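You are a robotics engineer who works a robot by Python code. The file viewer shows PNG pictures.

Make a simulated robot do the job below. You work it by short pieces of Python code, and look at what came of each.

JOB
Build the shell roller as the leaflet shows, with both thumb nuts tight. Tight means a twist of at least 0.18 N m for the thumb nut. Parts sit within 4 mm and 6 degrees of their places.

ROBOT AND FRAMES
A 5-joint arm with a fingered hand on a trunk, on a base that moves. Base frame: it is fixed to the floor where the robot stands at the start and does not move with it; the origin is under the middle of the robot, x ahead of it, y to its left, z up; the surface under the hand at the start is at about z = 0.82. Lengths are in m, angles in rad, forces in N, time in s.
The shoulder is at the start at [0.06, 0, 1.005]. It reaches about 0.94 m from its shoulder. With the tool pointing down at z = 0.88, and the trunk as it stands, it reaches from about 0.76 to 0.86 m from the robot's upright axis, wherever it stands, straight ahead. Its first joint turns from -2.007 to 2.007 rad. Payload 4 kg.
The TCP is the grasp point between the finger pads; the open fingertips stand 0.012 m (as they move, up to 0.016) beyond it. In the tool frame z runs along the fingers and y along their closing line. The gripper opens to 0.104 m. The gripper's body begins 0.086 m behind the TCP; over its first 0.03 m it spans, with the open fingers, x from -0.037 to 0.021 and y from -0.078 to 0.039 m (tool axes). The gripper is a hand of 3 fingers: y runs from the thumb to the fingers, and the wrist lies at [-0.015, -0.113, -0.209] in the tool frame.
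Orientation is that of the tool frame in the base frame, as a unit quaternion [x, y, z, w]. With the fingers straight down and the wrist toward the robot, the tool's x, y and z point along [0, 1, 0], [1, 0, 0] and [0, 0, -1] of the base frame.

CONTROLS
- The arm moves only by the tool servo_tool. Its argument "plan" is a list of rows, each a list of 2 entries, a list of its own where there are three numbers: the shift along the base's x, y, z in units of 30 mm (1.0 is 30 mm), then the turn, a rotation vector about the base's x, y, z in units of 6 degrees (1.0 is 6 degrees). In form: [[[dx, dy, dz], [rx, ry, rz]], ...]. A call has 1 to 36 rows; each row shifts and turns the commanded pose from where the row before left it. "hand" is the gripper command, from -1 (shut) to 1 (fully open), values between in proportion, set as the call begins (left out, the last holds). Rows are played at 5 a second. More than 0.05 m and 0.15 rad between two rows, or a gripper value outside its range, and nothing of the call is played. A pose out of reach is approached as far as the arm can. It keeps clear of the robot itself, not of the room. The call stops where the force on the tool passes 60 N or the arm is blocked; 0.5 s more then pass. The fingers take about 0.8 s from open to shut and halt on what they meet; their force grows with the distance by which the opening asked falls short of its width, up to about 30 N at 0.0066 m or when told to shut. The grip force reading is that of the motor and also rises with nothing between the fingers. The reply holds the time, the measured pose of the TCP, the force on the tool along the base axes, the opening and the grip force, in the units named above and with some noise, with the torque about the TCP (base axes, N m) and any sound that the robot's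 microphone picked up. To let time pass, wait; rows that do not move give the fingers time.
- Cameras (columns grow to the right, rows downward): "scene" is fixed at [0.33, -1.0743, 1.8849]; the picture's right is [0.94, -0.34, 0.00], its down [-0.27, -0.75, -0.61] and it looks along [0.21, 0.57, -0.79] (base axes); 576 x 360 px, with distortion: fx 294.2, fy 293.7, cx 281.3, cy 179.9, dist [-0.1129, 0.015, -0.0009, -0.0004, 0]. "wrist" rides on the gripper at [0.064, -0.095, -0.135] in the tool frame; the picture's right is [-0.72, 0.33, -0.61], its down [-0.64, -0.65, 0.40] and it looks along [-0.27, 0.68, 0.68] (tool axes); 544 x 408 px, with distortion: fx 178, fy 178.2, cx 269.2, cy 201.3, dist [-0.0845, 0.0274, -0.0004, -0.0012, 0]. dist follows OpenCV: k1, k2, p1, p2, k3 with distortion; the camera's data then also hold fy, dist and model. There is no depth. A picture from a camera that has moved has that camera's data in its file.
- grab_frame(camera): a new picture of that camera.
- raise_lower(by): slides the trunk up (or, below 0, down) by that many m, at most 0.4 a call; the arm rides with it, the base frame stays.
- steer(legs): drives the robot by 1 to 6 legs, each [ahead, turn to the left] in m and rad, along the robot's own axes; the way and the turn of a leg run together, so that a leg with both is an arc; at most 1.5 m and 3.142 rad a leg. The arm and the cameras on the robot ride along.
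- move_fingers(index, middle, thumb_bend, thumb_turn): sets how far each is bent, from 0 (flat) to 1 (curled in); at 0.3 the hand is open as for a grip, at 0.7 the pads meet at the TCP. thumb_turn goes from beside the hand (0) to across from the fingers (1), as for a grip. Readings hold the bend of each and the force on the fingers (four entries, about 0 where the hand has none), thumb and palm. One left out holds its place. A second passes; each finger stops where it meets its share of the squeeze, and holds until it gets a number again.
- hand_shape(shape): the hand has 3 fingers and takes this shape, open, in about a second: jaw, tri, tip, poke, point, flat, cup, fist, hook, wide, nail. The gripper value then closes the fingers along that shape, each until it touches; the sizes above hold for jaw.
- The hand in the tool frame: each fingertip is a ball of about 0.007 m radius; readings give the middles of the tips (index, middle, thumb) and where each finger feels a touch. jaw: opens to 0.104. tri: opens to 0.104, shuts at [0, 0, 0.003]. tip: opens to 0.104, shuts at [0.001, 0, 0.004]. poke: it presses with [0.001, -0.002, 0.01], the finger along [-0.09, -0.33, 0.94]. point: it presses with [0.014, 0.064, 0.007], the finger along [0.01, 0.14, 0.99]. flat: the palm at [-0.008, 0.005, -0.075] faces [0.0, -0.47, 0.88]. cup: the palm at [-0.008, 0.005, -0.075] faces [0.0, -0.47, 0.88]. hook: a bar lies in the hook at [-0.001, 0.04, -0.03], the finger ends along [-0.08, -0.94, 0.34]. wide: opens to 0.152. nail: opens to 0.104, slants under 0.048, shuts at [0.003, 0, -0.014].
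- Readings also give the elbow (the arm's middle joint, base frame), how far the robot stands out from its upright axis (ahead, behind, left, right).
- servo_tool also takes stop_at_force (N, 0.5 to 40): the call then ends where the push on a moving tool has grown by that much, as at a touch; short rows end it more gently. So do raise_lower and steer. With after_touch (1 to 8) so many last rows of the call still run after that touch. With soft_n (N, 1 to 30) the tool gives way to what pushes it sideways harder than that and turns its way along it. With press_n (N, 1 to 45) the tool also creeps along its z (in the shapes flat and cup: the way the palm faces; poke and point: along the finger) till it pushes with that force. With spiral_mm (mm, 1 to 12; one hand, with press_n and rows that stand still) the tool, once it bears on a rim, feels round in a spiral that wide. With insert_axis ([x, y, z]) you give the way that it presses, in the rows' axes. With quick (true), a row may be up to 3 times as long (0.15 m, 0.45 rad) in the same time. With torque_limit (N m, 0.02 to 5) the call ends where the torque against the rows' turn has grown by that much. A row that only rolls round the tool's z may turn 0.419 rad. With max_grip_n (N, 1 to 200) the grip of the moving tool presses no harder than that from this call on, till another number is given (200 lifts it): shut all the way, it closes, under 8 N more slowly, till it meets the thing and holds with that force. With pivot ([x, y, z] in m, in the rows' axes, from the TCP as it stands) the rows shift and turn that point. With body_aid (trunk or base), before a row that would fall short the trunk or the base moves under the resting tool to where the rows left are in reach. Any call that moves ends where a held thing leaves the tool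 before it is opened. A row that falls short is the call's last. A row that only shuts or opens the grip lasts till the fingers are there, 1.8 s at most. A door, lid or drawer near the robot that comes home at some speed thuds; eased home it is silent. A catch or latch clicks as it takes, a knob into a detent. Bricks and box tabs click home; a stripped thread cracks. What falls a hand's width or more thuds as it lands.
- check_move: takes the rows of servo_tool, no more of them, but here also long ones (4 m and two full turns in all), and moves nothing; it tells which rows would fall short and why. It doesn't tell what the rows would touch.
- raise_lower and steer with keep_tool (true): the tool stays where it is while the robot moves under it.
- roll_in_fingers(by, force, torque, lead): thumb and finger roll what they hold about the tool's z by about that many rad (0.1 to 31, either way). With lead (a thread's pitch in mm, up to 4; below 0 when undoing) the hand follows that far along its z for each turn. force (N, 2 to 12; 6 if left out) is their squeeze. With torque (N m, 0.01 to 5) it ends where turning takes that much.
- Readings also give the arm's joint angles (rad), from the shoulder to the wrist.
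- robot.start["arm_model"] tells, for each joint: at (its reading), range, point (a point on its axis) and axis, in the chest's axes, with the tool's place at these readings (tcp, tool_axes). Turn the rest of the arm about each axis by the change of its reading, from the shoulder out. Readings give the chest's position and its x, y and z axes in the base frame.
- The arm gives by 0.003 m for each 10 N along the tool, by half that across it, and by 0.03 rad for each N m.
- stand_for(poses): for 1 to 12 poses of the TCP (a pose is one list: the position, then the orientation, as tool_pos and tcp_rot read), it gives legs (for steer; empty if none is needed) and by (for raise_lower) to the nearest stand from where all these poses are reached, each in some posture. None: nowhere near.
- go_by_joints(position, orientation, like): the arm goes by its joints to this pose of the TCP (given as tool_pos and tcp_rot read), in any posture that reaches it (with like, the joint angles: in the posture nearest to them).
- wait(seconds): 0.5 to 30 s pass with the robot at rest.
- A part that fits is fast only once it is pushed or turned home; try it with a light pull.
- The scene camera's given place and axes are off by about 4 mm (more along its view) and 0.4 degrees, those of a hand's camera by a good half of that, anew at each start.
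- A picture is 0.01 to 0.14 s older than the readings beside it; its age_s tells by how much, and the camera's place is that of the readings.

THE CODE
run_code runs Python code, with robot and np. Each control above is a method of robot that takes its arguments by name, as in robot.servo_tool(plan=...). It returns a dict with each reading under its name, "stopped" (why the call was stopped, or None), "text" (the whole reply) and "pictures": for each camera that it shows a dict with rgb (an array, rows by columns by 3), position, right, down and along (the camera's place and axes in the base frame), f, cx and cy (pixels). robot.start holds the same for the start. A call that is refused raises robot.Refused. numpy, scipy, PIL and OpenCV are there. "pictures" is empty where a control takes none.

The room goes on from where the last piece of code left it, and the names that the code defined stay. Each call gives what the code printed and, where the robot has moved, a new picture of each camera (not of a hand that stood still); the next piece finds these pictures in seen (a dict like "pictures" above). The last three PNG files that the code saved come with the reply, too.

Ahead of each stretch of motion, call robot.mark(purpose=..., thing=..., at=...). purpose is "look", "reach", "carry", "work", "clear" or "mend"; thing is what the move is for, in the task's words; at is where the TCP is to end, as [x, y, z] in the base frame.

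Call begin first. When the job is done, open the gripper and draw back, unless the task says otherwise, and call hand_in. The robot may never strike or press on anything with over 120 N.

Request:
begin()

```text
The code runs in /workdir/runs/start0.
t: 0.0
tool_pos: [0.3896, -0.2004, 1.0205]
tcp_rot: [0.883, 0.468, 0.004, -0.002]
wrist_force: [-0.1, 0.1, 0.4]
torque: [0.03, -0.02, 0.0]
gripper_width: 0.1037
gripper_force: 0.1
shape: jaw
bend: [0.3, 0.3, 0.3, 0.97]
finger forces: [0.1, 0.0, 0.0, 0.0, 0.0, 0.1]
fingertips: [[0.0059, 0.0583, 0.0027], [-0.0108, 0.0589, 0.0043], [0.0001, -0.0583, 0.0021]]
joint angles: [0.586, -0.307, 0.0, 2.304, 0.0, 0.499, 0.01]
elbow: [0.0051, 0.0388, 1.3401]
trunk travel left (down, up): [-0.518, 0.472]
robot x, y, heading: [0.0023, 0.0036, -0.001]
stands out: [0.452, 0.286, 0.326, 0.326]
chest position: [0.0001, -0.0003, 1.0072]
chest axes: [[1.0, 0.0, 0.0], [0.0, 1.0, -0.0001], [0.0, 0.0001, 1.0]]
at 0 s; pictures: scene, wrist
```

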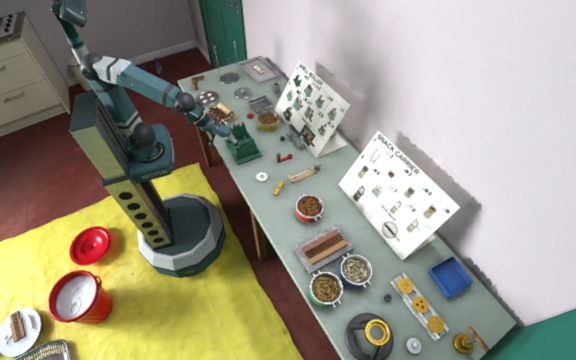

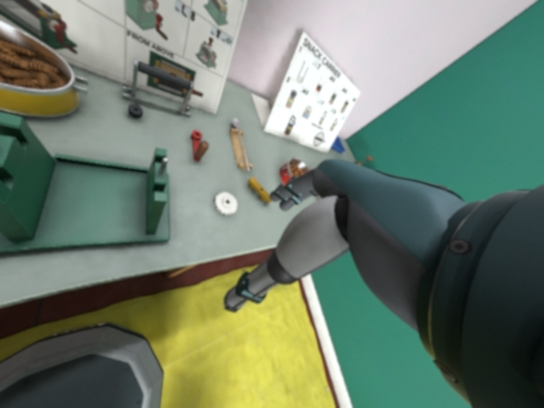

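```python
import cv2, json
from PIL import Image
print(robot.start.keys())
for k,v in robot.start.items():
    if k not in ('pictures','text'): print(k, v)
for c,p in robot.start['pictures'].items():
    print(c, {k:v for k,v in p.items() if k!='rgb'})
def crop(img,x0,y0,x1,y1,s,name):
    a=img[y0:y1,x0:x1]
    a=cv2.resize(a,None,fx=s,fy=s,interpolation=cv2.INTER_CUBIC)
    Image.fromarray(a).save(name)
P=robot.start['pictures']
crop(P['scene']['rgb'],170,40,370,220,6,'a.png')
crop(P['wrist']['rgb'],0,0,380,280,3.5,'b.png')
```

```text
dict_keys(['stopped', 'text', 't', 'tool_pos', 'tcp_rot', 'wrist_force', 'torque', 'gripper_width', 'gripper_force', 'shape', 'bend', 'finger forces', 'fingertips', 'joint angles', 'elbow', 'trunk travel left (down, up)', 'robot x, y, heading', 'stands out', 'chest position', 'chest axes', 'pictures', 'arm_model'])
stopped None
t 0.0
tool_pos [0.3896, -0.2004, 1.0205]
tcp_rot [0.883, 0.468, 0.004, -0.002]
wrist_force [-0.1, 0.1, 0.4]
torque [0.03, -0.02, 0.0]
gripper_width 0.1037
gripper_force 0.1
shape jaw
bend [0.3, 0.3, 0.3, 0.97]
finger forces [0.1, 0.0, 0.0, 0.0, 0.0, 0.1]
fingertips [[0.0059, 0.0583, 0.0027], [-0.0108, 0.0589, 0.0043], [0.0001, -0.0583, 0.0021]]
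joint angles [0.586, -0.307, 0.0, 2.304, 0.0, 0.499, 0.01]
elbow [0.0051, 0.0388, 1.3401]
trunk travel left (down, up) [-0.518, 0.472]
robot x, y, heading [0.0023, 0.0036, -0.001]
stands out [0.452, 0.286, 0.326, 0.326]
chest position [0.0001, -0.0003, 1.0072]
chest axes [[1.0, 0.0, 0.0], [0.0, 1.0, -0.0001], [0.0, 0.0001, 1.0]]
arm_model {'at': [0.58678, -0.3077, 0.0, 2.30436, 0.0, 0.49916, 0.01082], 'range': [[-1.95477, 1.95477], [-0.31416, 2.70526], [0.0, 0.0], [0.03491, 2.56563], [0.0, 0.0], [-2.00713, 2.00713], [-3.00197, 3.00197]], 'point': [[0.06, -0.0001, -0.1019], [0.06, -0.0001, -0.0019], [0.0343, 0.017, 0.0951], [0.0041, 0.0371, 0.3328], [0.103, -0.0286, 0.32], [0.2859, -0.1502, 0.2203], [0.3209, -0.1735, 0.1644]], 'axis': [[0.0, 0.0001, -1.0], [0.5536, 0.8328, 0.0], [0.0, 0.0, 0.0], [0.5536, 0.8328, 0.0], [0.0, 0.0, 0.0], [0.5536, 0.8328, 0.0], [0.5012, -0.3331, -0.7986]], 'slides': [False, False, False, False, False, False, False], 'tcp': [0.389, -0.2002, 0.0112], 'tool_axes': [[0.5608, 0.8279, 0.0066], [0.8279, -0.5608, 0.0], [0.0037, 0.0055, -1.0]]}
scene {'position': array([ 0.33  , -1.0743,  1.8849]), 'right': array([ 0.9408, -0.3391,  0.    ]), 'down': array([-0.2692, -0.7468, -0.6081]), 'along': array([ 0.2062,  0.5721, -0.7939]), 'f': 294.2, 'cx': 281.3, 'cy': 179.9, 'fy': 293.7, 'dist': array([-0.1129,  0.015 , -0.0009, -0.0004,  0.    ]), 'model': 'radial', 'age_s': 0.056}
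wrist {'position': array([ 0.347 , -0.0941,  1.1561]), 'right': array([-0.1365, -0.7807,  0.6099]), 'down': array([-0.8979, -0.1625, -0.4091]), 'along': array([ 0.4185, -0.6034, -0.6788]), 'f': 178.0, 'cx': 269.2, 'cy': 201.3, 'fy': 178.2, 'dist': array([-0.0845,  0.0274, -0.0004, -0.0012,  0.    ]), 'model': 'radial', 'age_s': 0.023}
at 0 s; pictures: a.png, b.png
```

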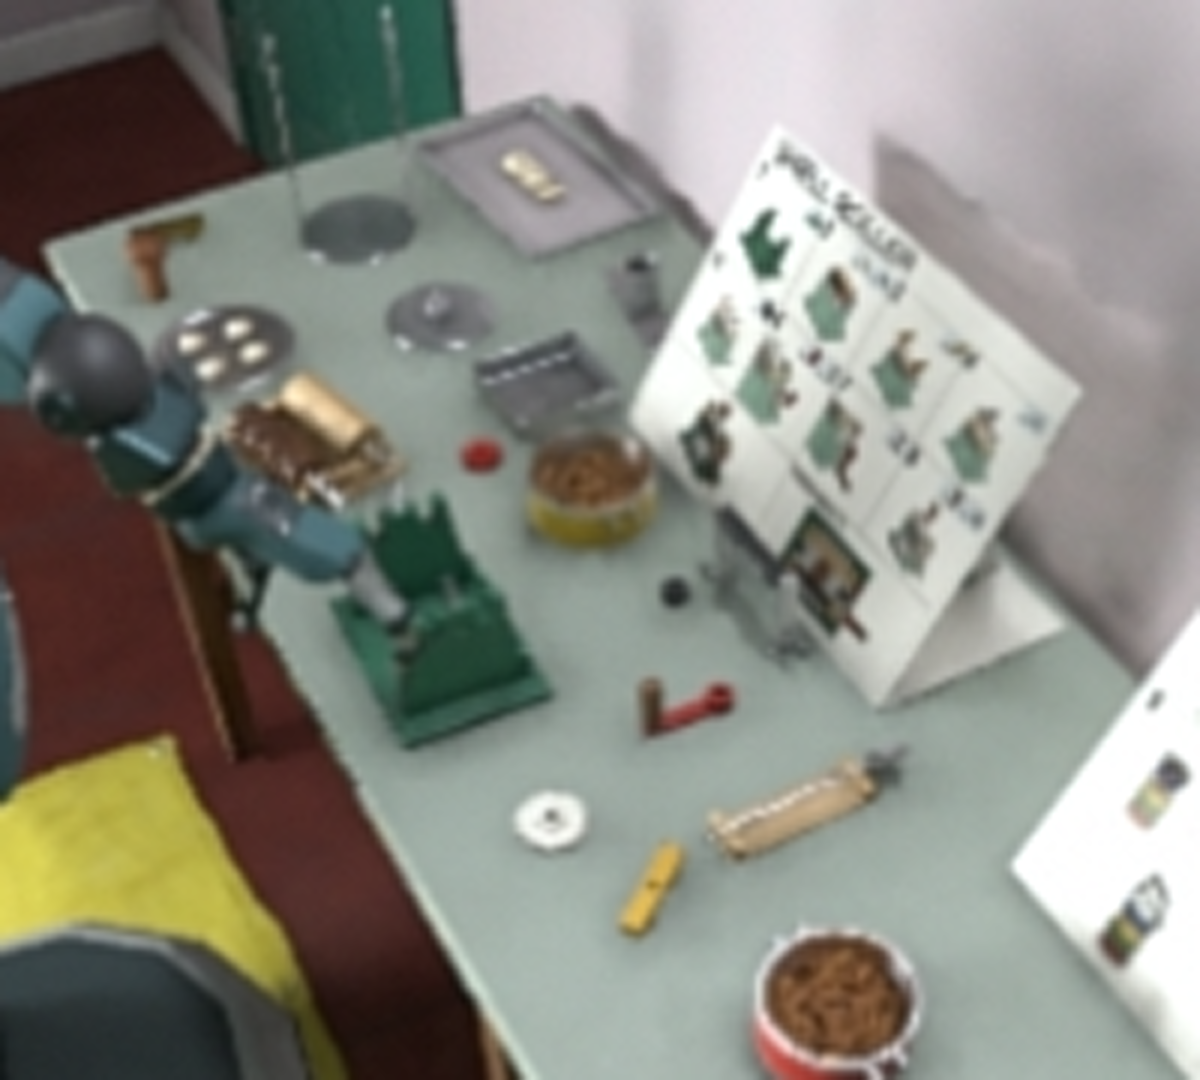

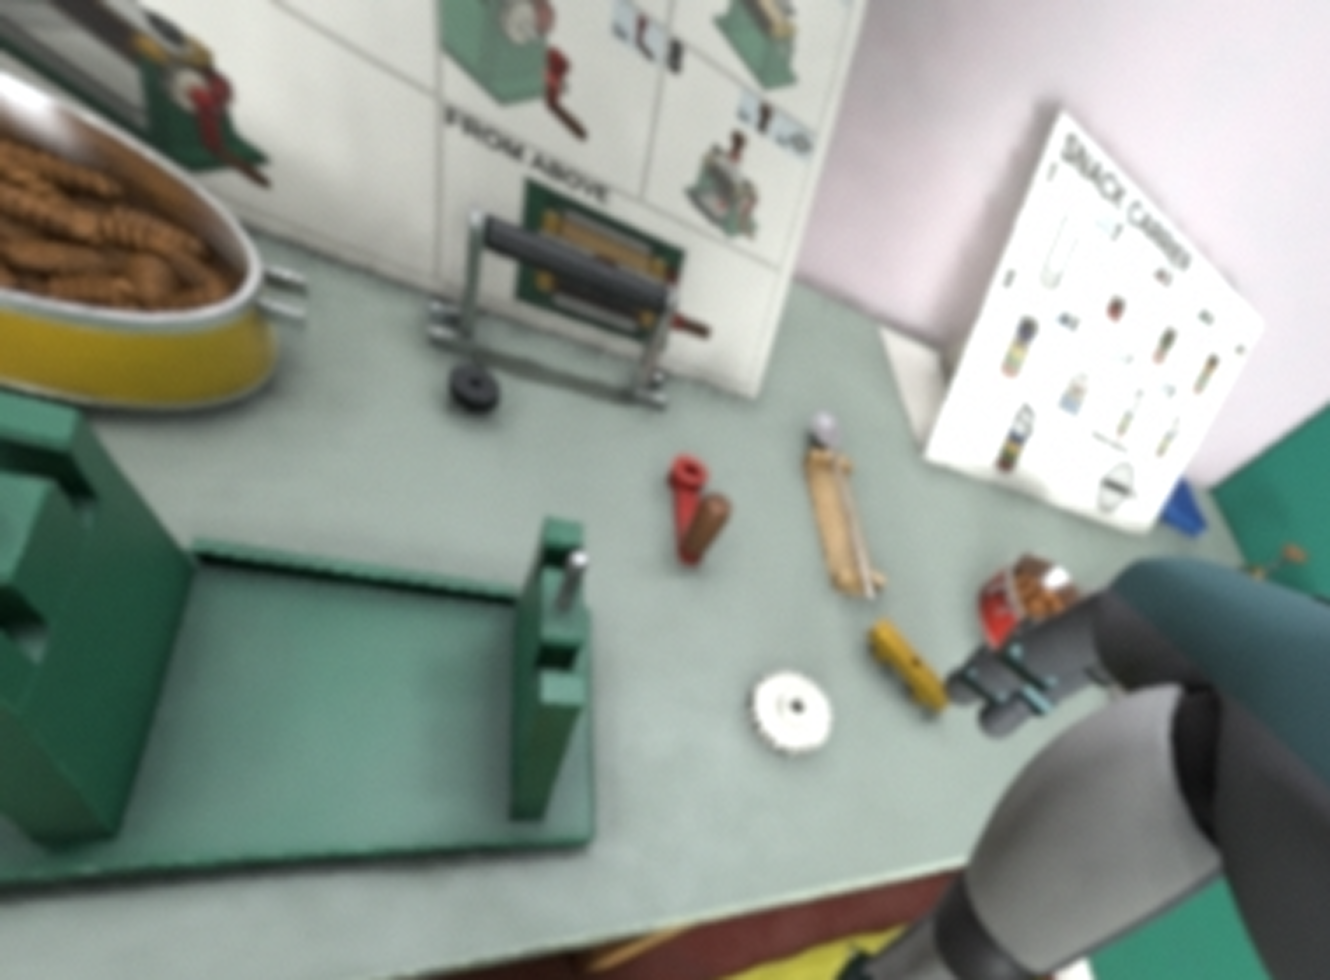

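```python
from scipy.spatial.transform import Rotation as Rot
from scipy.optimize import least_squares
import time
def K(c): return np.array([[c['f'],0,c['cx']],[0,c['fy'],c['cy']],[0,0,1.]])
def Rc(c):
    R=np.array([c['right'],c['down'],c['along']],float).T
    u,s,vt=np.linalg.svd(R); return u@vt
def ray(c,uv):
    uv=np.array(uv,float).reshape(-1,1,2)
    n=cv2.undistortPointsIter(uv,K(c),np.array(c['dist'],float),None,None,(3,100,1e-9)).reshape(-1,2)
    d=np.c_[n,np.ones(len(n))]@Rc(c).T
    return d/np.linalg.norm(d,axis=1)[:,None]
def onz(c,uv,z):
    d=ray(c,uv); p=np.array(c['position'])
    return p+d*((z-p[2])/d[:,2])[:,None]
def proj(c,X):
    X=np.array(X,float).reshape(-1,3)
    q=(X-np.array(c['position']))@Rc(c)
    x=q[:,0]/q[:,2]; y=q[:,1]/q[:,2]; k1,k2,p1,p2,k3=c['dist']; r2=x*x+y*y
    f=1+k1*r2+k2*r2**2+k3*r2**3
    xd=x*f+2*p1*x*y+p2*(r2+2*x*x); yd=y*f+p1*(r2+2*y*y)+2*p2*x*y
    out=np.c_[c['f']*xd+c['cx'],c['fy']*yd+c['cy']]
    out[q[:,2]<=0]=-1e4
    return out
def tri(obs):
    A=np.zeros((3,3));b=np.zeros(3)
    for c,uv in obs:
        d=ray(c,uv)[0]; M=np.eye(3)-np.outer(d,d); A+=M; b+=M@np.array(c['position'])
    X=np.linalg.solve(A,b)
    return X,[np.round(proj(c,X)[0]-np.array(uv),1) for c,uv in obs]
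def avg(cam,n=8):
    L=[robot.grab_frame(camera=cam)['pictures'][cam] for i in range(n)]
    c=dict(L[-1]); c['rgbf']=np.mean([l['rgb'].astype(np.float32) for l in L],0); c['rgb']=np.clip(c['rgbf']+.5,0,255).astype(np.uint8)
    for k in ('position','right','down','along'): c[k]=np.mean([l[k] for l in L],0)
    return c
def sharp(a,sig=1.0,amt=1.0):
    a=a.astype(np.float32); return np.clip(a+amt*(a-cv2.GaussianBlur(a,(0,0),sig)),0,255)
def zoom(c,x0,y0,x1,y1,s,name,grid=True,pts=None,amt=0.8,gamma=1.0,step=None):
    a=sharp(c.get('rgbf',c['rgb']),1.0,amt)[y0:y1,x0:x1]
    a=255*(a/255)**gamma
    a=np.clip(cv2.resize(a,None,fx=s,fy=s,interpolation=cv2.INTER_CUBIC),0,255).astype(np.uint8).copy()
    if grid:
        st=step or (10 if s>=5 else 20)
        for x in range((x0//st+1)*st,x1,st):
            X=int((x-x0+.5)*s); cv2.line(a,(X,0),(X,8),(255,255,0),1); cv2.putText(a,str(x),(X-12,20),0,0.4,(255,0,255),1)
        for y in range((y0//st+1)*st,y1,st):
            Y=int((y-y0+.5)*s); cv2.line(a,(0,Y),(8,Y),(255,255,0),1); cv2.putText(a,str(y),(10,Y+4),0,0.4,(255,0,255),1)
    if pts is not None:
        for u,v in pts: cv2.drawMarker(a,(int((u-x0+.5)*s),int((v-y0+.5)*s)),(255,0,255),cv2.MARKER_CROSS,10,1)
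    Image.fromarray(a).save(name)
def plane_view(c,o,ex,ey,w,h,res,name=None,amt=0.8,gamma=1.0):
    # o top-left, ex right, ey down
    W=int(w/res);H=int(h/res)
    gx,gy=np.meshgrid(np.arange(W)*res,np.arange(H)*res)
    X=np.array(o)+gx[...,None]*np.array(ex)+gy[...,None]*np.array(ey)
    uv=proj(c,X.reshape(-1,3)).reshape(H,W,2).astype(np.float32)
    a=cv2.remap(sharp(c.get('rgbf',c['rgb']),1.0,amt),uv[...,0],uv[...,1],cv2.INTER_CUBIC)
    a=(255*(np.clip(a,0,255)/255)**gamma).astype(np.uint8)
    if name: Image.fromarray(a).save(name)
    return a
def top(c,xr,yr,z,res,name,step=0.05,gamma=1.0):
    a=plane_view(c,[xr[1],yr[1],z],[0,-1,0],[-1,0,0],yr[1]-yr[0],xr[1]-xr[0],res,gamma=gamma).copy()
    for x in np.arange(np.ceil(xr[0]/step)*step,xr[1],step):
        Y=int((xr[1]-x)/res); cv2.putText(a,'%.2f'%x,(2,Y+4),0,0.45,(255,0,255),1)
        for y in np.arange(np.ceil(yr[0]/step)*step,yr[1],step):
            cv2.drawMarker(a,(int((yr[1]-y)/res),Y),(255,0,255),cv2.MARKER_CROSS,6,1)
    for y in np.arange(np.ceil(yr[0]/step)*step,yr[1],step):
        cv2.putText(a,'%.2f'%y,(int((yr[1]-y)/res)-18,14),0,0.45,(255,0,255),1)
    Image.fromarray(a).save(name)
np.set_printoptions(precision=4,suppress=True,linewidth=150)
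S0=avg('scene',12); W0=avg('wrist',12)
top(S0,(0.25,1.0),(-0.7,0.6),0.82,0.001,'a.png')
zoom(S0,265,55,360,165,11,'b.png')
top(W0,(0.25,0.9),(-0.6,0.1),0.82,0.0006,'c.png')
print(robot.grab_frame(camera='scene')['text'])
```

```text
taken
at 0 s; pictures: a.png, b.png, c.png
```

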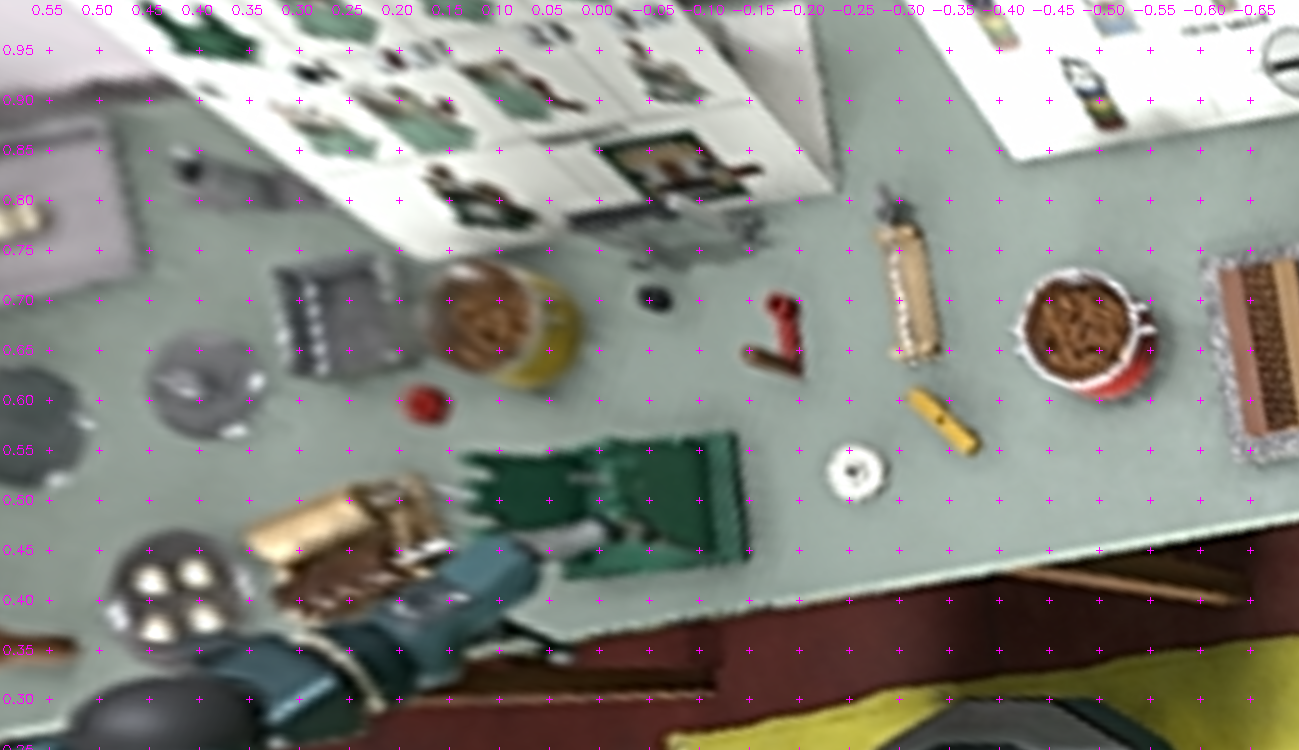

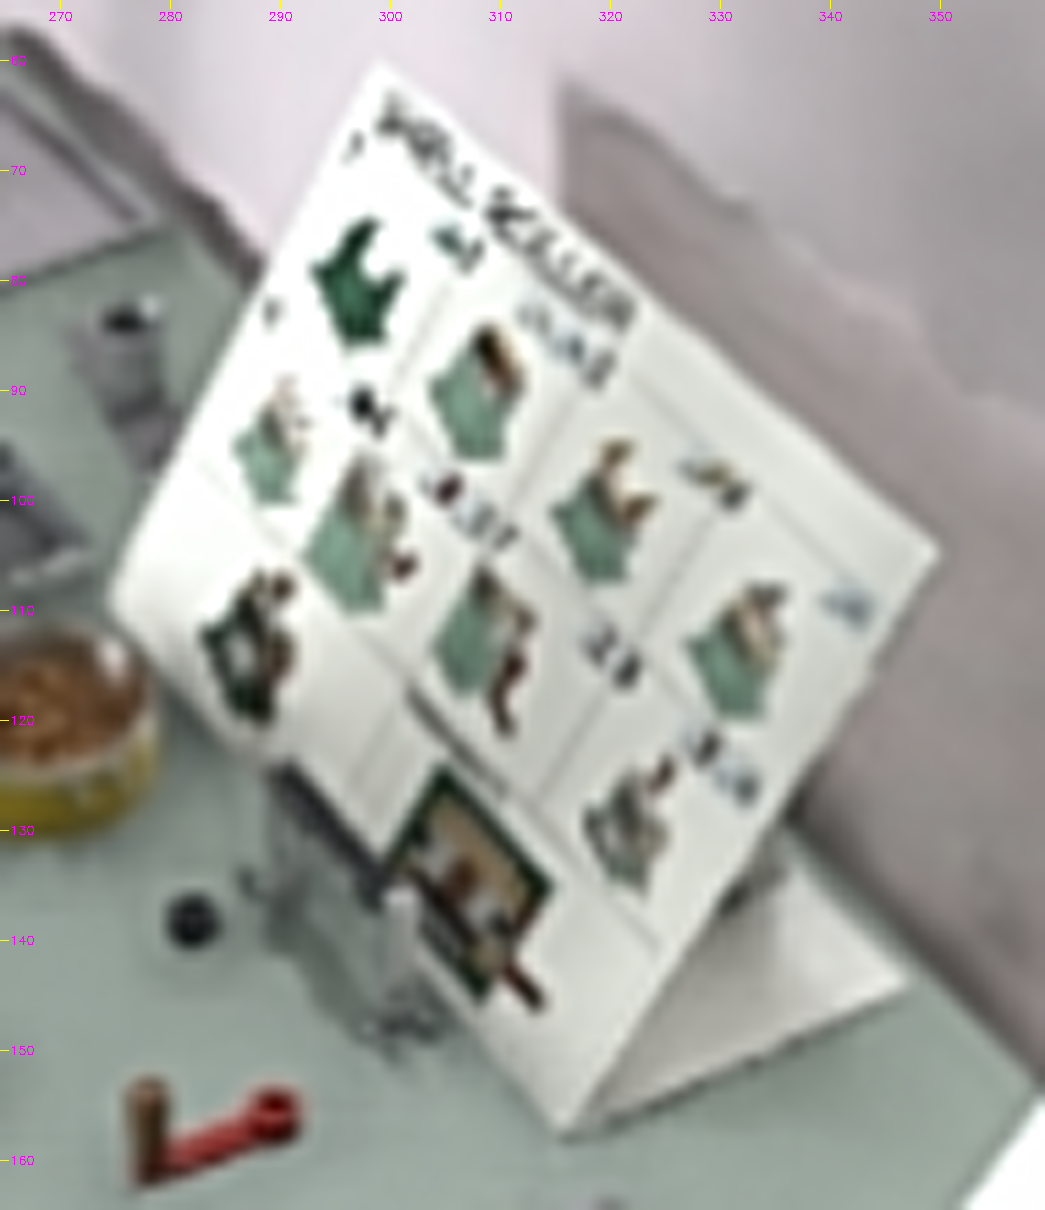

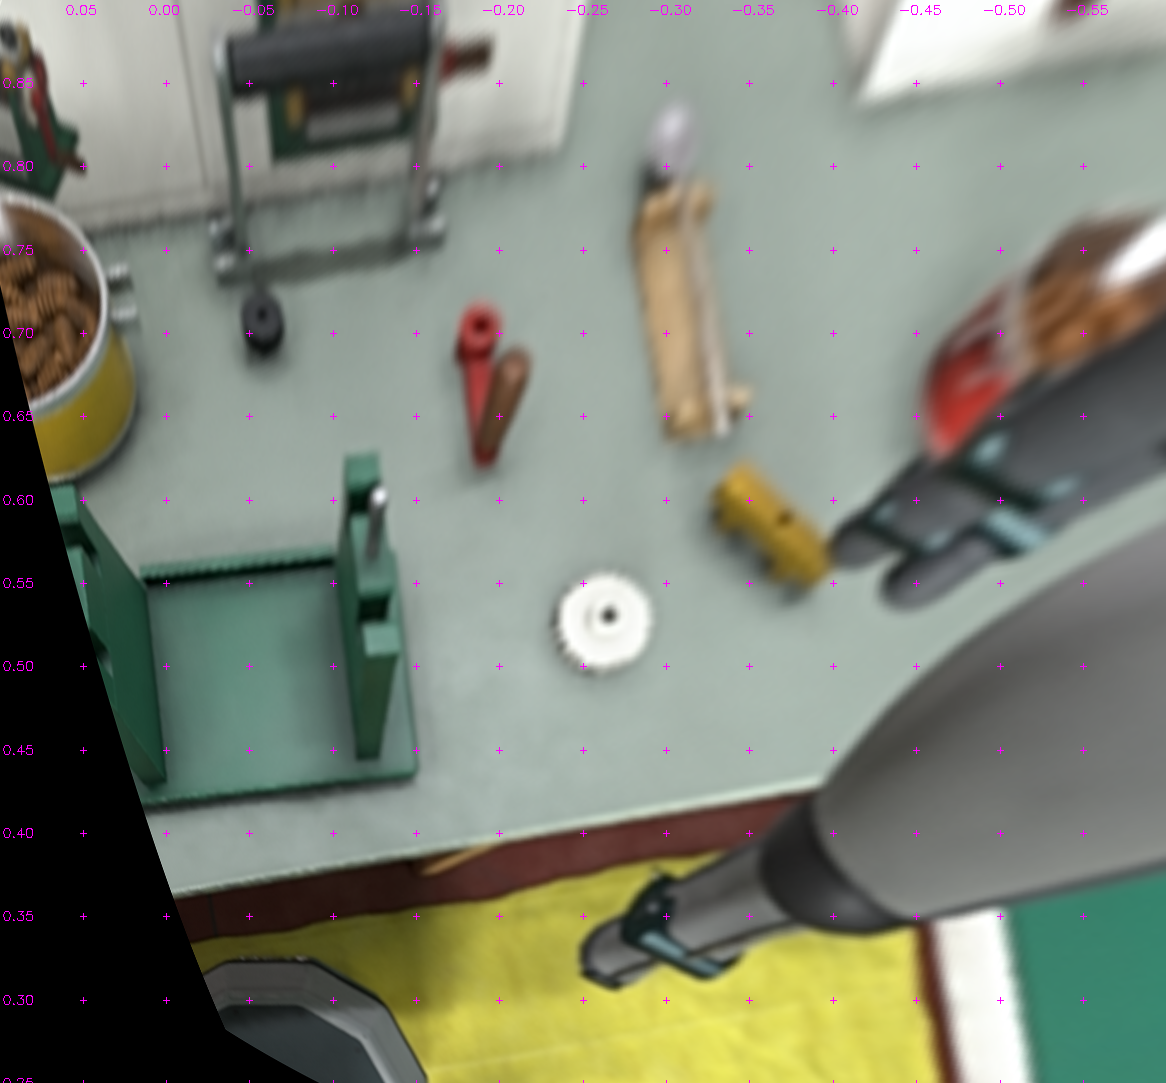

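```python
AM=robot.start['arm_model']; JI=[0,1,3,5,6]
q_at=np.array(AM['at'])[JI]; PT=np.array(AM['point'])[JI]; AX=np.array(AM['axis'])[JI]; AX/=np.linalg.norm(AX,axis=1)[:,None]
RNG=np.array(AM['range'])[JI]
R0=np.array(AM['tool_axes']).T; u,s,vt=np.linalg.svd(R0); R0=u@vt; p0=np.array(AM['tcp'])
def fk(q,chest=(0,0,1.0072,0),links=False):
    R=np.eye(3); t=np.zeros(3); L=[]
    for i in range(5):
        L.append(R@PT[i]+t)
        Ri=Rot.from_rotvec(AX[i]*(q[i]-q_at[i])).as_matrix()
        t=R@(PT[i]-Ri@PT[i])+t; R=R@Ri
    C=Rot.from_euler('z',chest[3]).as_matrix(); c=np.array(chest[:3])
    p=C@(R@p0+t)+c; RR=C@R@R0
    if links: return p,RR,np.array(L)@C.T+c
    return p,RR
print('roll axis in tool',R0.T@AX[4],'roll pt',R0.T@(PT[4]-p0),'wrist pt',R0.T@(PT[3]-p0))
print('links',np.linalg.norm(PT[2]-PT[1]),np.linalg.norm(PT[3]-PT[2]))
print(fk([0,0,0.035,0,0],links=True))
print(fk(np.array(robot.start['joint angles'])[JI]),Rot.from_quat(robot.start['tcp_rot']).as_matrix())
# camera in tool
Rt=Rot.from_quat(robot.start['tcp_rot']).as_matrix()
CAM_R=Rt.T@Rc(W0); CAM_p=Rt.T@(W0['position']-np.array(robot.start['tool_pos'])); print(CAM_R,CAM_p)
# leaflet
BL=onz(S0,[274.5,110],0.82)[0]; BR=onz(S0,[316,158],0.82)[0]; print(BL,BR,np.linalg.norm(BR-BL))
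ex=(BR-BL)/np.linalg.norm(BR-BL)
def onplane(c,uv,o,n):
    d=ray(c,uv); p=np.array(c['position']); return p+d*(((np.array(o)-p)@n)/(d@n))[:,None]
TL=onplane(S0,[299,60],BL,ex)[0]; TR=onplane(S0,[350,104.5],BR,ex)[0]; print(TL,TR,np.linalg.norm(TL-BL))
ey=(BL+BR-TL-TR); ey/=np.linalg.norm(ey); print(ex,ey,np.cross(ex,ey))
```

```text
roll axis in tool [0.     0.6018 0.7986] roll pt [-0.0151 -0.0714 -0.1533] wrist pt [-0.015  -0.1134 -0.2092]
links 0.3413689206708777 0.3565792758980813
(array([0.116 , 0.015 , 1.9343]), array([[-0.0002, -0.7771,  0.6293],
       [ 1.    , -0.0002,  0.0002],
       [-0.    ,  0.6293,  0.7771]]), array([[ 0.06  , -0.0001,  0.9053],
       [ 0.06  , -0.0001,  1.0053],
       [ 0.0974, -0.0001,  1.3446],
       [ 0.0724, -0.0001,  1.7003],
       [ 0.0749, -0.0001,  1.7702]]))
(array([ 0.3893, -0.2   ,  1.0183]), array([[ 0.5596,  0.8287,  0.0033],
       [ 0.8287, -0.5596,  0.0052],
       [ 0.0061, -0.0002, -1.    ]])) [[ 0.5614  0.8276  0.0052]
 [ 0.8275 -0.5614  0.0073]
 [ 0.0089  0.0002 -1.    ]]
[[-0.7172 -0.6422 -0.2705]
 [ 0.3254 -0.6519  0.6849]
 [-0.6162  0.4032  0.6765]] [ 0.0653 -0.0949 -0.135 ]
[0.7387 0.172  0.82  ] [ 0.8102 -0.238   0.82  ] 0.4161997801105582
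[0.8847 0.1975 1.0866] [ 0.9568 -0.2124  1.0863] 0.30507502302081235
[ 0.172  -0.9851  0.    ] [-0.4797 -0.0837 -0.8734] [ 0.8604  0.1502 -0.4869]
at 0 s; pictures: none, as the robot has not moved
```

```python
LN=-np.cross(ex,ey); LW=0.416; LH=0.305; LO=BL-ey*LH
def camat(p,R):
    c=dict(W0); Q=R@CAM_R; c.update(position=p+R@CAM_p,right=Q[:,0],down=Q[:,1],along=Q[:,2]); return c
mask=np.zeros((408,544),np.uint8)
cv2.fillPoly(mask,[np.array([[268,195],[325,155],[544,190],[544,408],[440,408],[415,330],[350,255],[300,282],[230,315],[220,295],[272,250],[285,222]])],1)
def vis(c,X):
    uv=proj(c,X); q=(X-c['position'])@Rc(c); r=np.hypot(q[:,0],q[:,1])/np.maximum(q[:,2],1e-6)
    ok=(uv[:,0]>3)&(uv[:,0]<540)&(uv[:,1]>3)&(uv[:,1]<404)&(r<2.2)
    ui=np.clip(uv,0,[543,407]).astype(int); return ok&(mask[ui[:,1],ui[:,0]]==0),uv
HP=np.array([[0.006,0.066,0.01],[-0.011,0.066,0.01],[0,-0.066,0.01],[0,0.074,-0.04],[0,-0.068,-0.04],[0.02,0.04,-0.086],[-0.037,0.04,-0.086],[-0.037,-0.078,-0.1],[0.085,-0.095,-0.125],[0.064,-0.115,-0.125],[-0.015,-0.07,-0.15],[-0.015,-0.113,-0.209]])
gx,gy=np.meshgrid(np.linspace(0.02,LW-0.02,9),np.linspace(0.04,LH-0.02,6))
LP=LO+gx.reshape(-1,1)*ex+gy.reshape(-1,1)*ey
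def score(q,pts=LP,det=False):
    p,R,L=fk(q,links=True); H=p+HP@R.T
    cl=min(((H-LO)@LN).min()-0.04,H[:,2].min()-0.96)
    c=camat(p,R); ok,uv=vis(c,pts)
    J=np.stack([proj(c,pts+ex*0.001)-uv,proj(c,pts+ey*0.001)-uv],2)
    s=np.linalg.svd(J,compute_uv=False)[:,1]*ok
    if det: return p,R,cl,s
    return np.mean(np.log(s+0.05))+min(cl,0)*50
from scipy.optimize import differential_evolution as de
bd=[(-0.7,0.7),(-0.3,1.6),(0.1,2.5),(-2,2),(-1.6,1.6)]
for nm,pts in (('all',LP),('left',LP[gx.ravel()<0.22]),('right',LP[gx.ravel()>0.2])):
    r=de(lambda q:-score(q,pts),bd,maxiter=40,popsize=12,seed=1,polish=False)
    p,R,cl,s=score(r.x,LP,True); print(nm,r.x,p,Rot.from_matrix(R).as_quat(),R[:,2],cl,camat(p,R)['position']); print(s.reshape(6,9).round(2))
```

```text
all [-0.0329  0.3704  1.587  -0.0653 -1.092 ] [ 0.7745 -0.0008  1.1065] [ 0.3496  0.7971 -0.1105  0.4797] [ 0.6875 -0.5117 -0.5153] 0.045844130260754797 [0.5994 0.0283 1.106 ]
[[0.57 0.59 0.59 0.57 0.53 0.49 0.46 0.42 0.39]
 [0.65 0.66 0.66 0.64 0.6  0.55 0.5  0.46 0.42]
 [0.72 0.72 0.72 0.69 0.65 0.6  0.55 0.51 0.47]
 [0.8  0.79 0.78 0.75 0.7  0.65 0.6  0.56 0.52]
 [0.91 0.88 0.85 0.82 0.77 0.72 0.67 0.62 0.59]
 [0.   1.05 0.99 0.93 0.88 0.82 0.77 0.73 0.7 ]]
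left [-0.0439  0.5429  1.2598  0.2676 -1.1811] [0.8149 0.0062 1.0946] [ 0.2985  0.8382 -0.1646  0.4257] [ 0.6155 -0.5301 -0.5833] 0.0006813237780458545 [0.641  0.0285 1.1224]
[[0.66 0.67 0.67 0.66 0.62 0.58 0.   0.5  0.46]
 [0.71 0.73 0.73 0.71 0.67 0.63 0.58 0.54 0.5 ]
 [0.77 0.78 0.77 0.75 0.71 0.67 0.62 0.58 0.54]
 [0.82 0.82 0.81 0.79 0.75 0.7  0.66 0.62 0.59]
 [0.89 0.87 0.85 0.83 0.79 0.75 0.71 0.68 0.66]
 [1.01 0.96 0.93 0.89 0.86 0.82 0.79 0.77 0.  ]]
right [ 0.2735  0.8542  0.7155  0.6872 -0.9525] [ 0.8213 -0.2343  1.0633] [ 0.5034  0.7966 -0.189   0.2763] [ 0.2498 -0.5793 -0.7759] 0.0062125440143485505 [ 0.6793 -0.1506  1.1291]
[[0.   0.   0.   0.   0.89 0.82 0.76 0.7  0.62]
 [0.   0.   0.   0.   0.93 0.85 0.79 0.73 0.64]
 [0.   0.   0.   0.   0.94 0.86 0.79 0.71 0.63]
 [0.   0.   0.   0.   0.95 0.85 0.77 0.69 0.61]
 [0.   0.   0.   0.   0.97 0.83 0.74 0.66 0.59]
 [0.   0.   0.   0.   1.01 0.83 0.72 0.64 0.56]]
at 0 s; pictures: none, as the robot has not moved
```

```python
ST={'r':robot.start}
def upd(r,show=True):
    ST['r']=r
    if show: print({k:r.get(k) for k in ('t','stopped','tool_pos','tcp_rot','wrist_force','torque','gripper_width','gripper_force')})
    return r
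def cur():
    r=ST['r']; return np.array(r['tool_pos'],float),Rot.from_quat(r['tcp_rot']).as_matrix()
def curq(): return np.array(ST['r']['joint angles'])[JI]
def chest():
    r=ST['r']; a=r['chest axes'][0]; return np.array(list(r['chest position'])+[np.arctan2(a[1],a[0])])
def rows_from(poses,start=None):
    p,R=start or cur(); rows=[]
    for P,Q in poses:
        rows.append([list(map(float,(P-p)/0.03)),list(map(float,Rot.from_matrix(Q@R.T).as_rotvec()/np.radians(6)))]); p,R=P,Q
    return rows
def resample(dense,vp=0.035,vr=0.11,ease=True,nmax=36):
    # dense list of (p,R) -> rows with eased speed
    d=np.array([max(np.linalg.norm(dense[i+1][0]-dense[i][0])/vp,Rot.from_matrix(dense[i+1][1]@dense[i][1].T).magnitude()/vr) for i in range(len(dense)-1)])
    s=np.r_[0,np.cumsum(d+1e-9)]; T=s[-1]
    n=int(np.ceil(T+(1.5 if ease and T>1.5 else 0))); n=max(n,1)
    w=np.ones(n)
    if ease and n>=5: w[0]=w[-1]=0.45; w[1]=w[-2]=0.8
    elif ease and n>=3: w[0]=w[-1]=0.6
    ss=np.cumsum(w)/w.sum()*T; out=[]
    for x in ss:
        i=min(np.searchsorted(s,x-1e-12)-1,len(d)-1); i=max(i,0); f=np.clip((x-s[i])/(s[i+1]-s[i]),0,1)
        out.append((dense[i][0]*(1-f)+dense[i+1][0]*f,Rot.from_rotvec(f*Rot.from_matrix(dense[i+1][1]@dense[i][1].T).as_rotvec()).as_matrix()@dense[i][1]))
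    return out
def jpath(qs,ch=None,n=60):
    ch=chest() if ch is None else ch
    qs=np.array(qs); out=[]
    for a,b in zip(qs[:-1],qs[1:]):
        for t in np.linspace(0,1,n,endpoint=False): out.append(fk(a+(b-a)*t,ch))
    out.append(fk(qs[-1],ch)); return out
qL=np.array([-0.02,0.45,1.45,0.06,-1.12])
p,R,cl,s=score(qL,LP,True); print(p,cl,camat(p,R)['position']); print(s.reshape(6,9).round(2))
poses=resample(jpath([curq(),qL])); print(len(poses),[np.round((P+HP@Q.T)[:,2].min(),3) for P,Q in poses])
rows=rows_from(poses); print(robot.check_move(plan=rows)['text'])
if cl>0:
    robot.mark(purpose='look',thing='leaflet',at=list(map(float,poses[-1][0])))
    r=upd(robot.servo_tool(plan=rows)); print(r['text']); print(poses[-1][0],Rot.from_matrix(poses[-1][1]).as_quat())
    W1=avg('wrist',12); S1=avg('scene',12)
    plane_view(W1,LO-ex*0.01-ey*0.01,ex,ey,LW+0.02,LH+0.02,0.0003,'a.png')
```

```text
[ 0.796  -0.0104  1.0992] 0.023043029326934562 [0.6213 0.0194 1.1096]
[[0.61 0.63 0.63 0.62 0.58 0.53 0.49 0.   0.41]
 [0.69 0.7  0.7  0.69 0.64 0.59 0.54 0.49 0.45]
 [0.76 0.76 0.76 0.73 0.69 0.64 0.59 0.54 0.49]
 [0.84 0.83 0.81 0.78 0.74 0.69 0.63 0.59 0.54]
 [0.95 0.92 0.88 0.84 0.8  0.75 0.69 0.65 0.61]
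 [0.   1.08 1.01 0.95 0.89 0.84 0.79 0.75 0.71]]
17 [np.float64(1.011), np.float64(1.016), np.float64(1.021), np.float64(1.027), np.float64(1.032), np.float64(1.037), np.float64(1.043), np.float64(1.048), np.float64(1.053), np.float64(1.058), np.float64(1.063), np.float64(1.067), np.float64(1.072), np.float64(1.077), np.float64(1.082), np.float64(1.086), np.float64(1.088)]
every row is in reach
fingertips at the last pose, as now bent (base frame): [[0.834, 0.033, 1.097], [0.842, 0.026, 1.11], [0.757, -0.055, 1.091]]
{'t': 4.7, 'stopped': None, 'tool_pos': [0.7946, -0.009, 1.0985], 'tcp_rot': [0.339, 0.81, -0.134, 0.459], 'wrist_force': [0.3, -0.2, -0.7], 'torque': [0.0, -0.01, 0.0], 'gripper_width': 0.1037, 'gripper_force': 0.1}
t: 4.7
tool_pos: [0.7946, -0.009, 1.0985]
tcp_rot: [0.339, 0.81, -0.134, 0.459]
wrist_force: [0.3, -0.2, -0.7]
torque: [0.0, -0.01, 0.0]
gripper_width: 0.1037
gripper_force: 0.1
shape: jaw
bend: [0.3, 0.3, 0.3, 0.97]
finger forces: [0.0, 0.0, 0.0, 0.1, 0.0, 0.0]
fingertips: [[0.0059, 0.0583, 0.0027], [-0.0108, 0.0589, 0.0043], [0.0001, -0.0583, 0.0021]]
joint angles: [-0.023, 0.447, 0.0, 1.463, 0.0, 0.051, -1.121]
elbow: [0.2381, 0.0039, 1.2943]
joints allow a turn about the tool's z of: [0.0, 0.0]
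trunk travel left (down, up): [-0.518, 0.472]
robot x, y, heading: [0.0023, 0.0036, -0.001]
stands out: [0.852, 0.286, 0.326, 0.326]
chest position: [0.0001, -0.0003, 1.0072]
chest axes: [[1.0, 0.0, 0.0], [0.0, 1.0, -0.0001], [0.0, 0.0001, 1.0]]
[ 0.7961 -0.0107  1.0992] [ 0.3402  0.8106 -0.1341  0.4574]
at 5 s; pictures: scene, wrist, a.png
```

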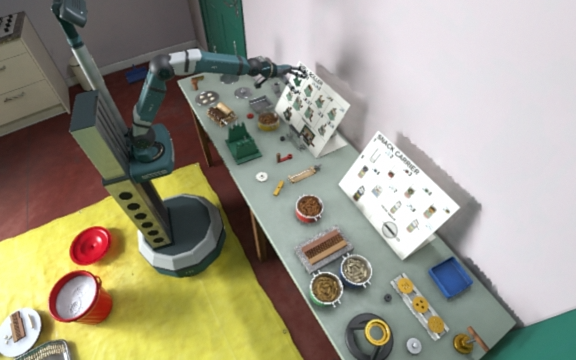

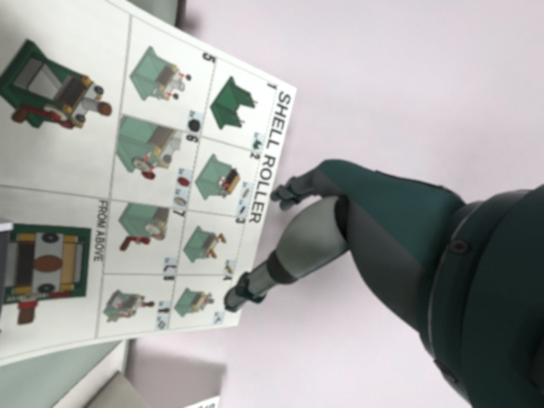

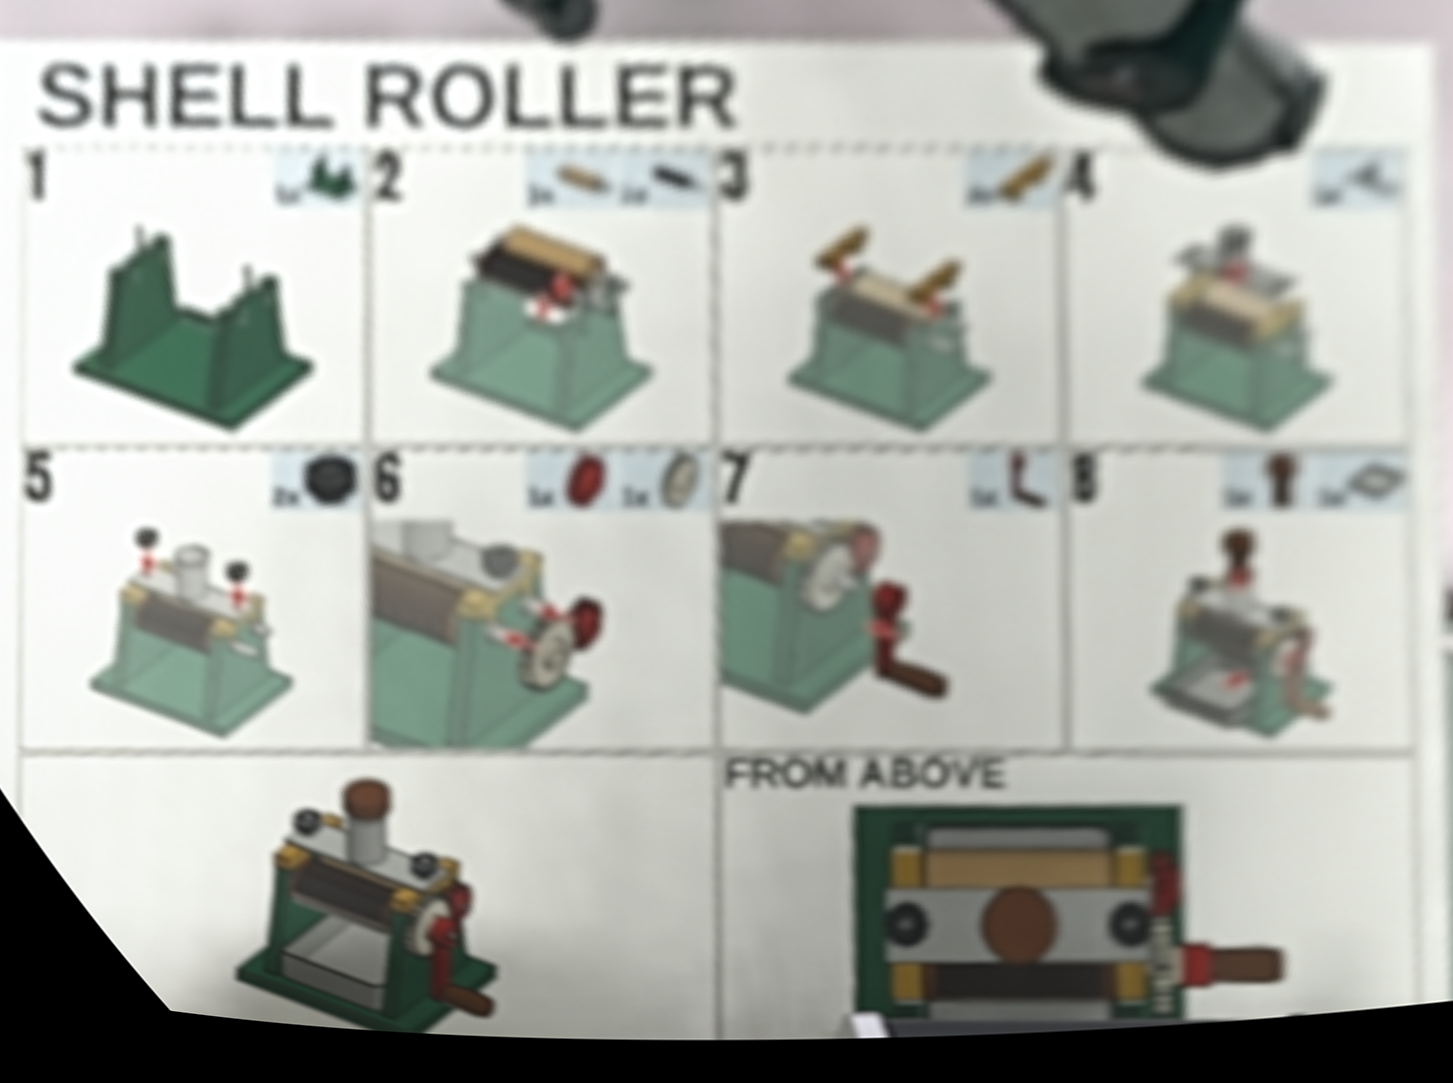

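```python
W1=avg('wrist',30); S1=avg('scene',30)
from scipy.signal import fftconvolve
def deconv(c,sig=0.9,it=15):
    a=(c['rgbf']/255.)**1.0+0.02; e=a.copy()
    for i in range(it):
        e*=cv2.GaussianBlur(a/np.maximum(cv2.GaussianBlur(e,(0,0),sig),1e-4),(0,0),sig)
    d=dict(c); d['rgbf']=np.clip((e-0.02)*255,0,255).astype(np.float32); return d
W1d=deconv(W1,1.0,25); S1d=deconv(S1,0.7,15)
plane_view(W1d,LO+ey*0.025,ex,ey,LW/2+0.005,0.19,0.00015,'a.png',amt=0)
plane_view(W1d,LO+ey*0.025+ex*(LW/2-0.01),ex,ey,LW/2+0.01,0.19,0.00015,'b.png',amt=0)
zoom(S1d,180,50,310,170,10,'c.png',amt=0)
```

```text
at 5 s; pictures: a.png, b.png, c.png
```

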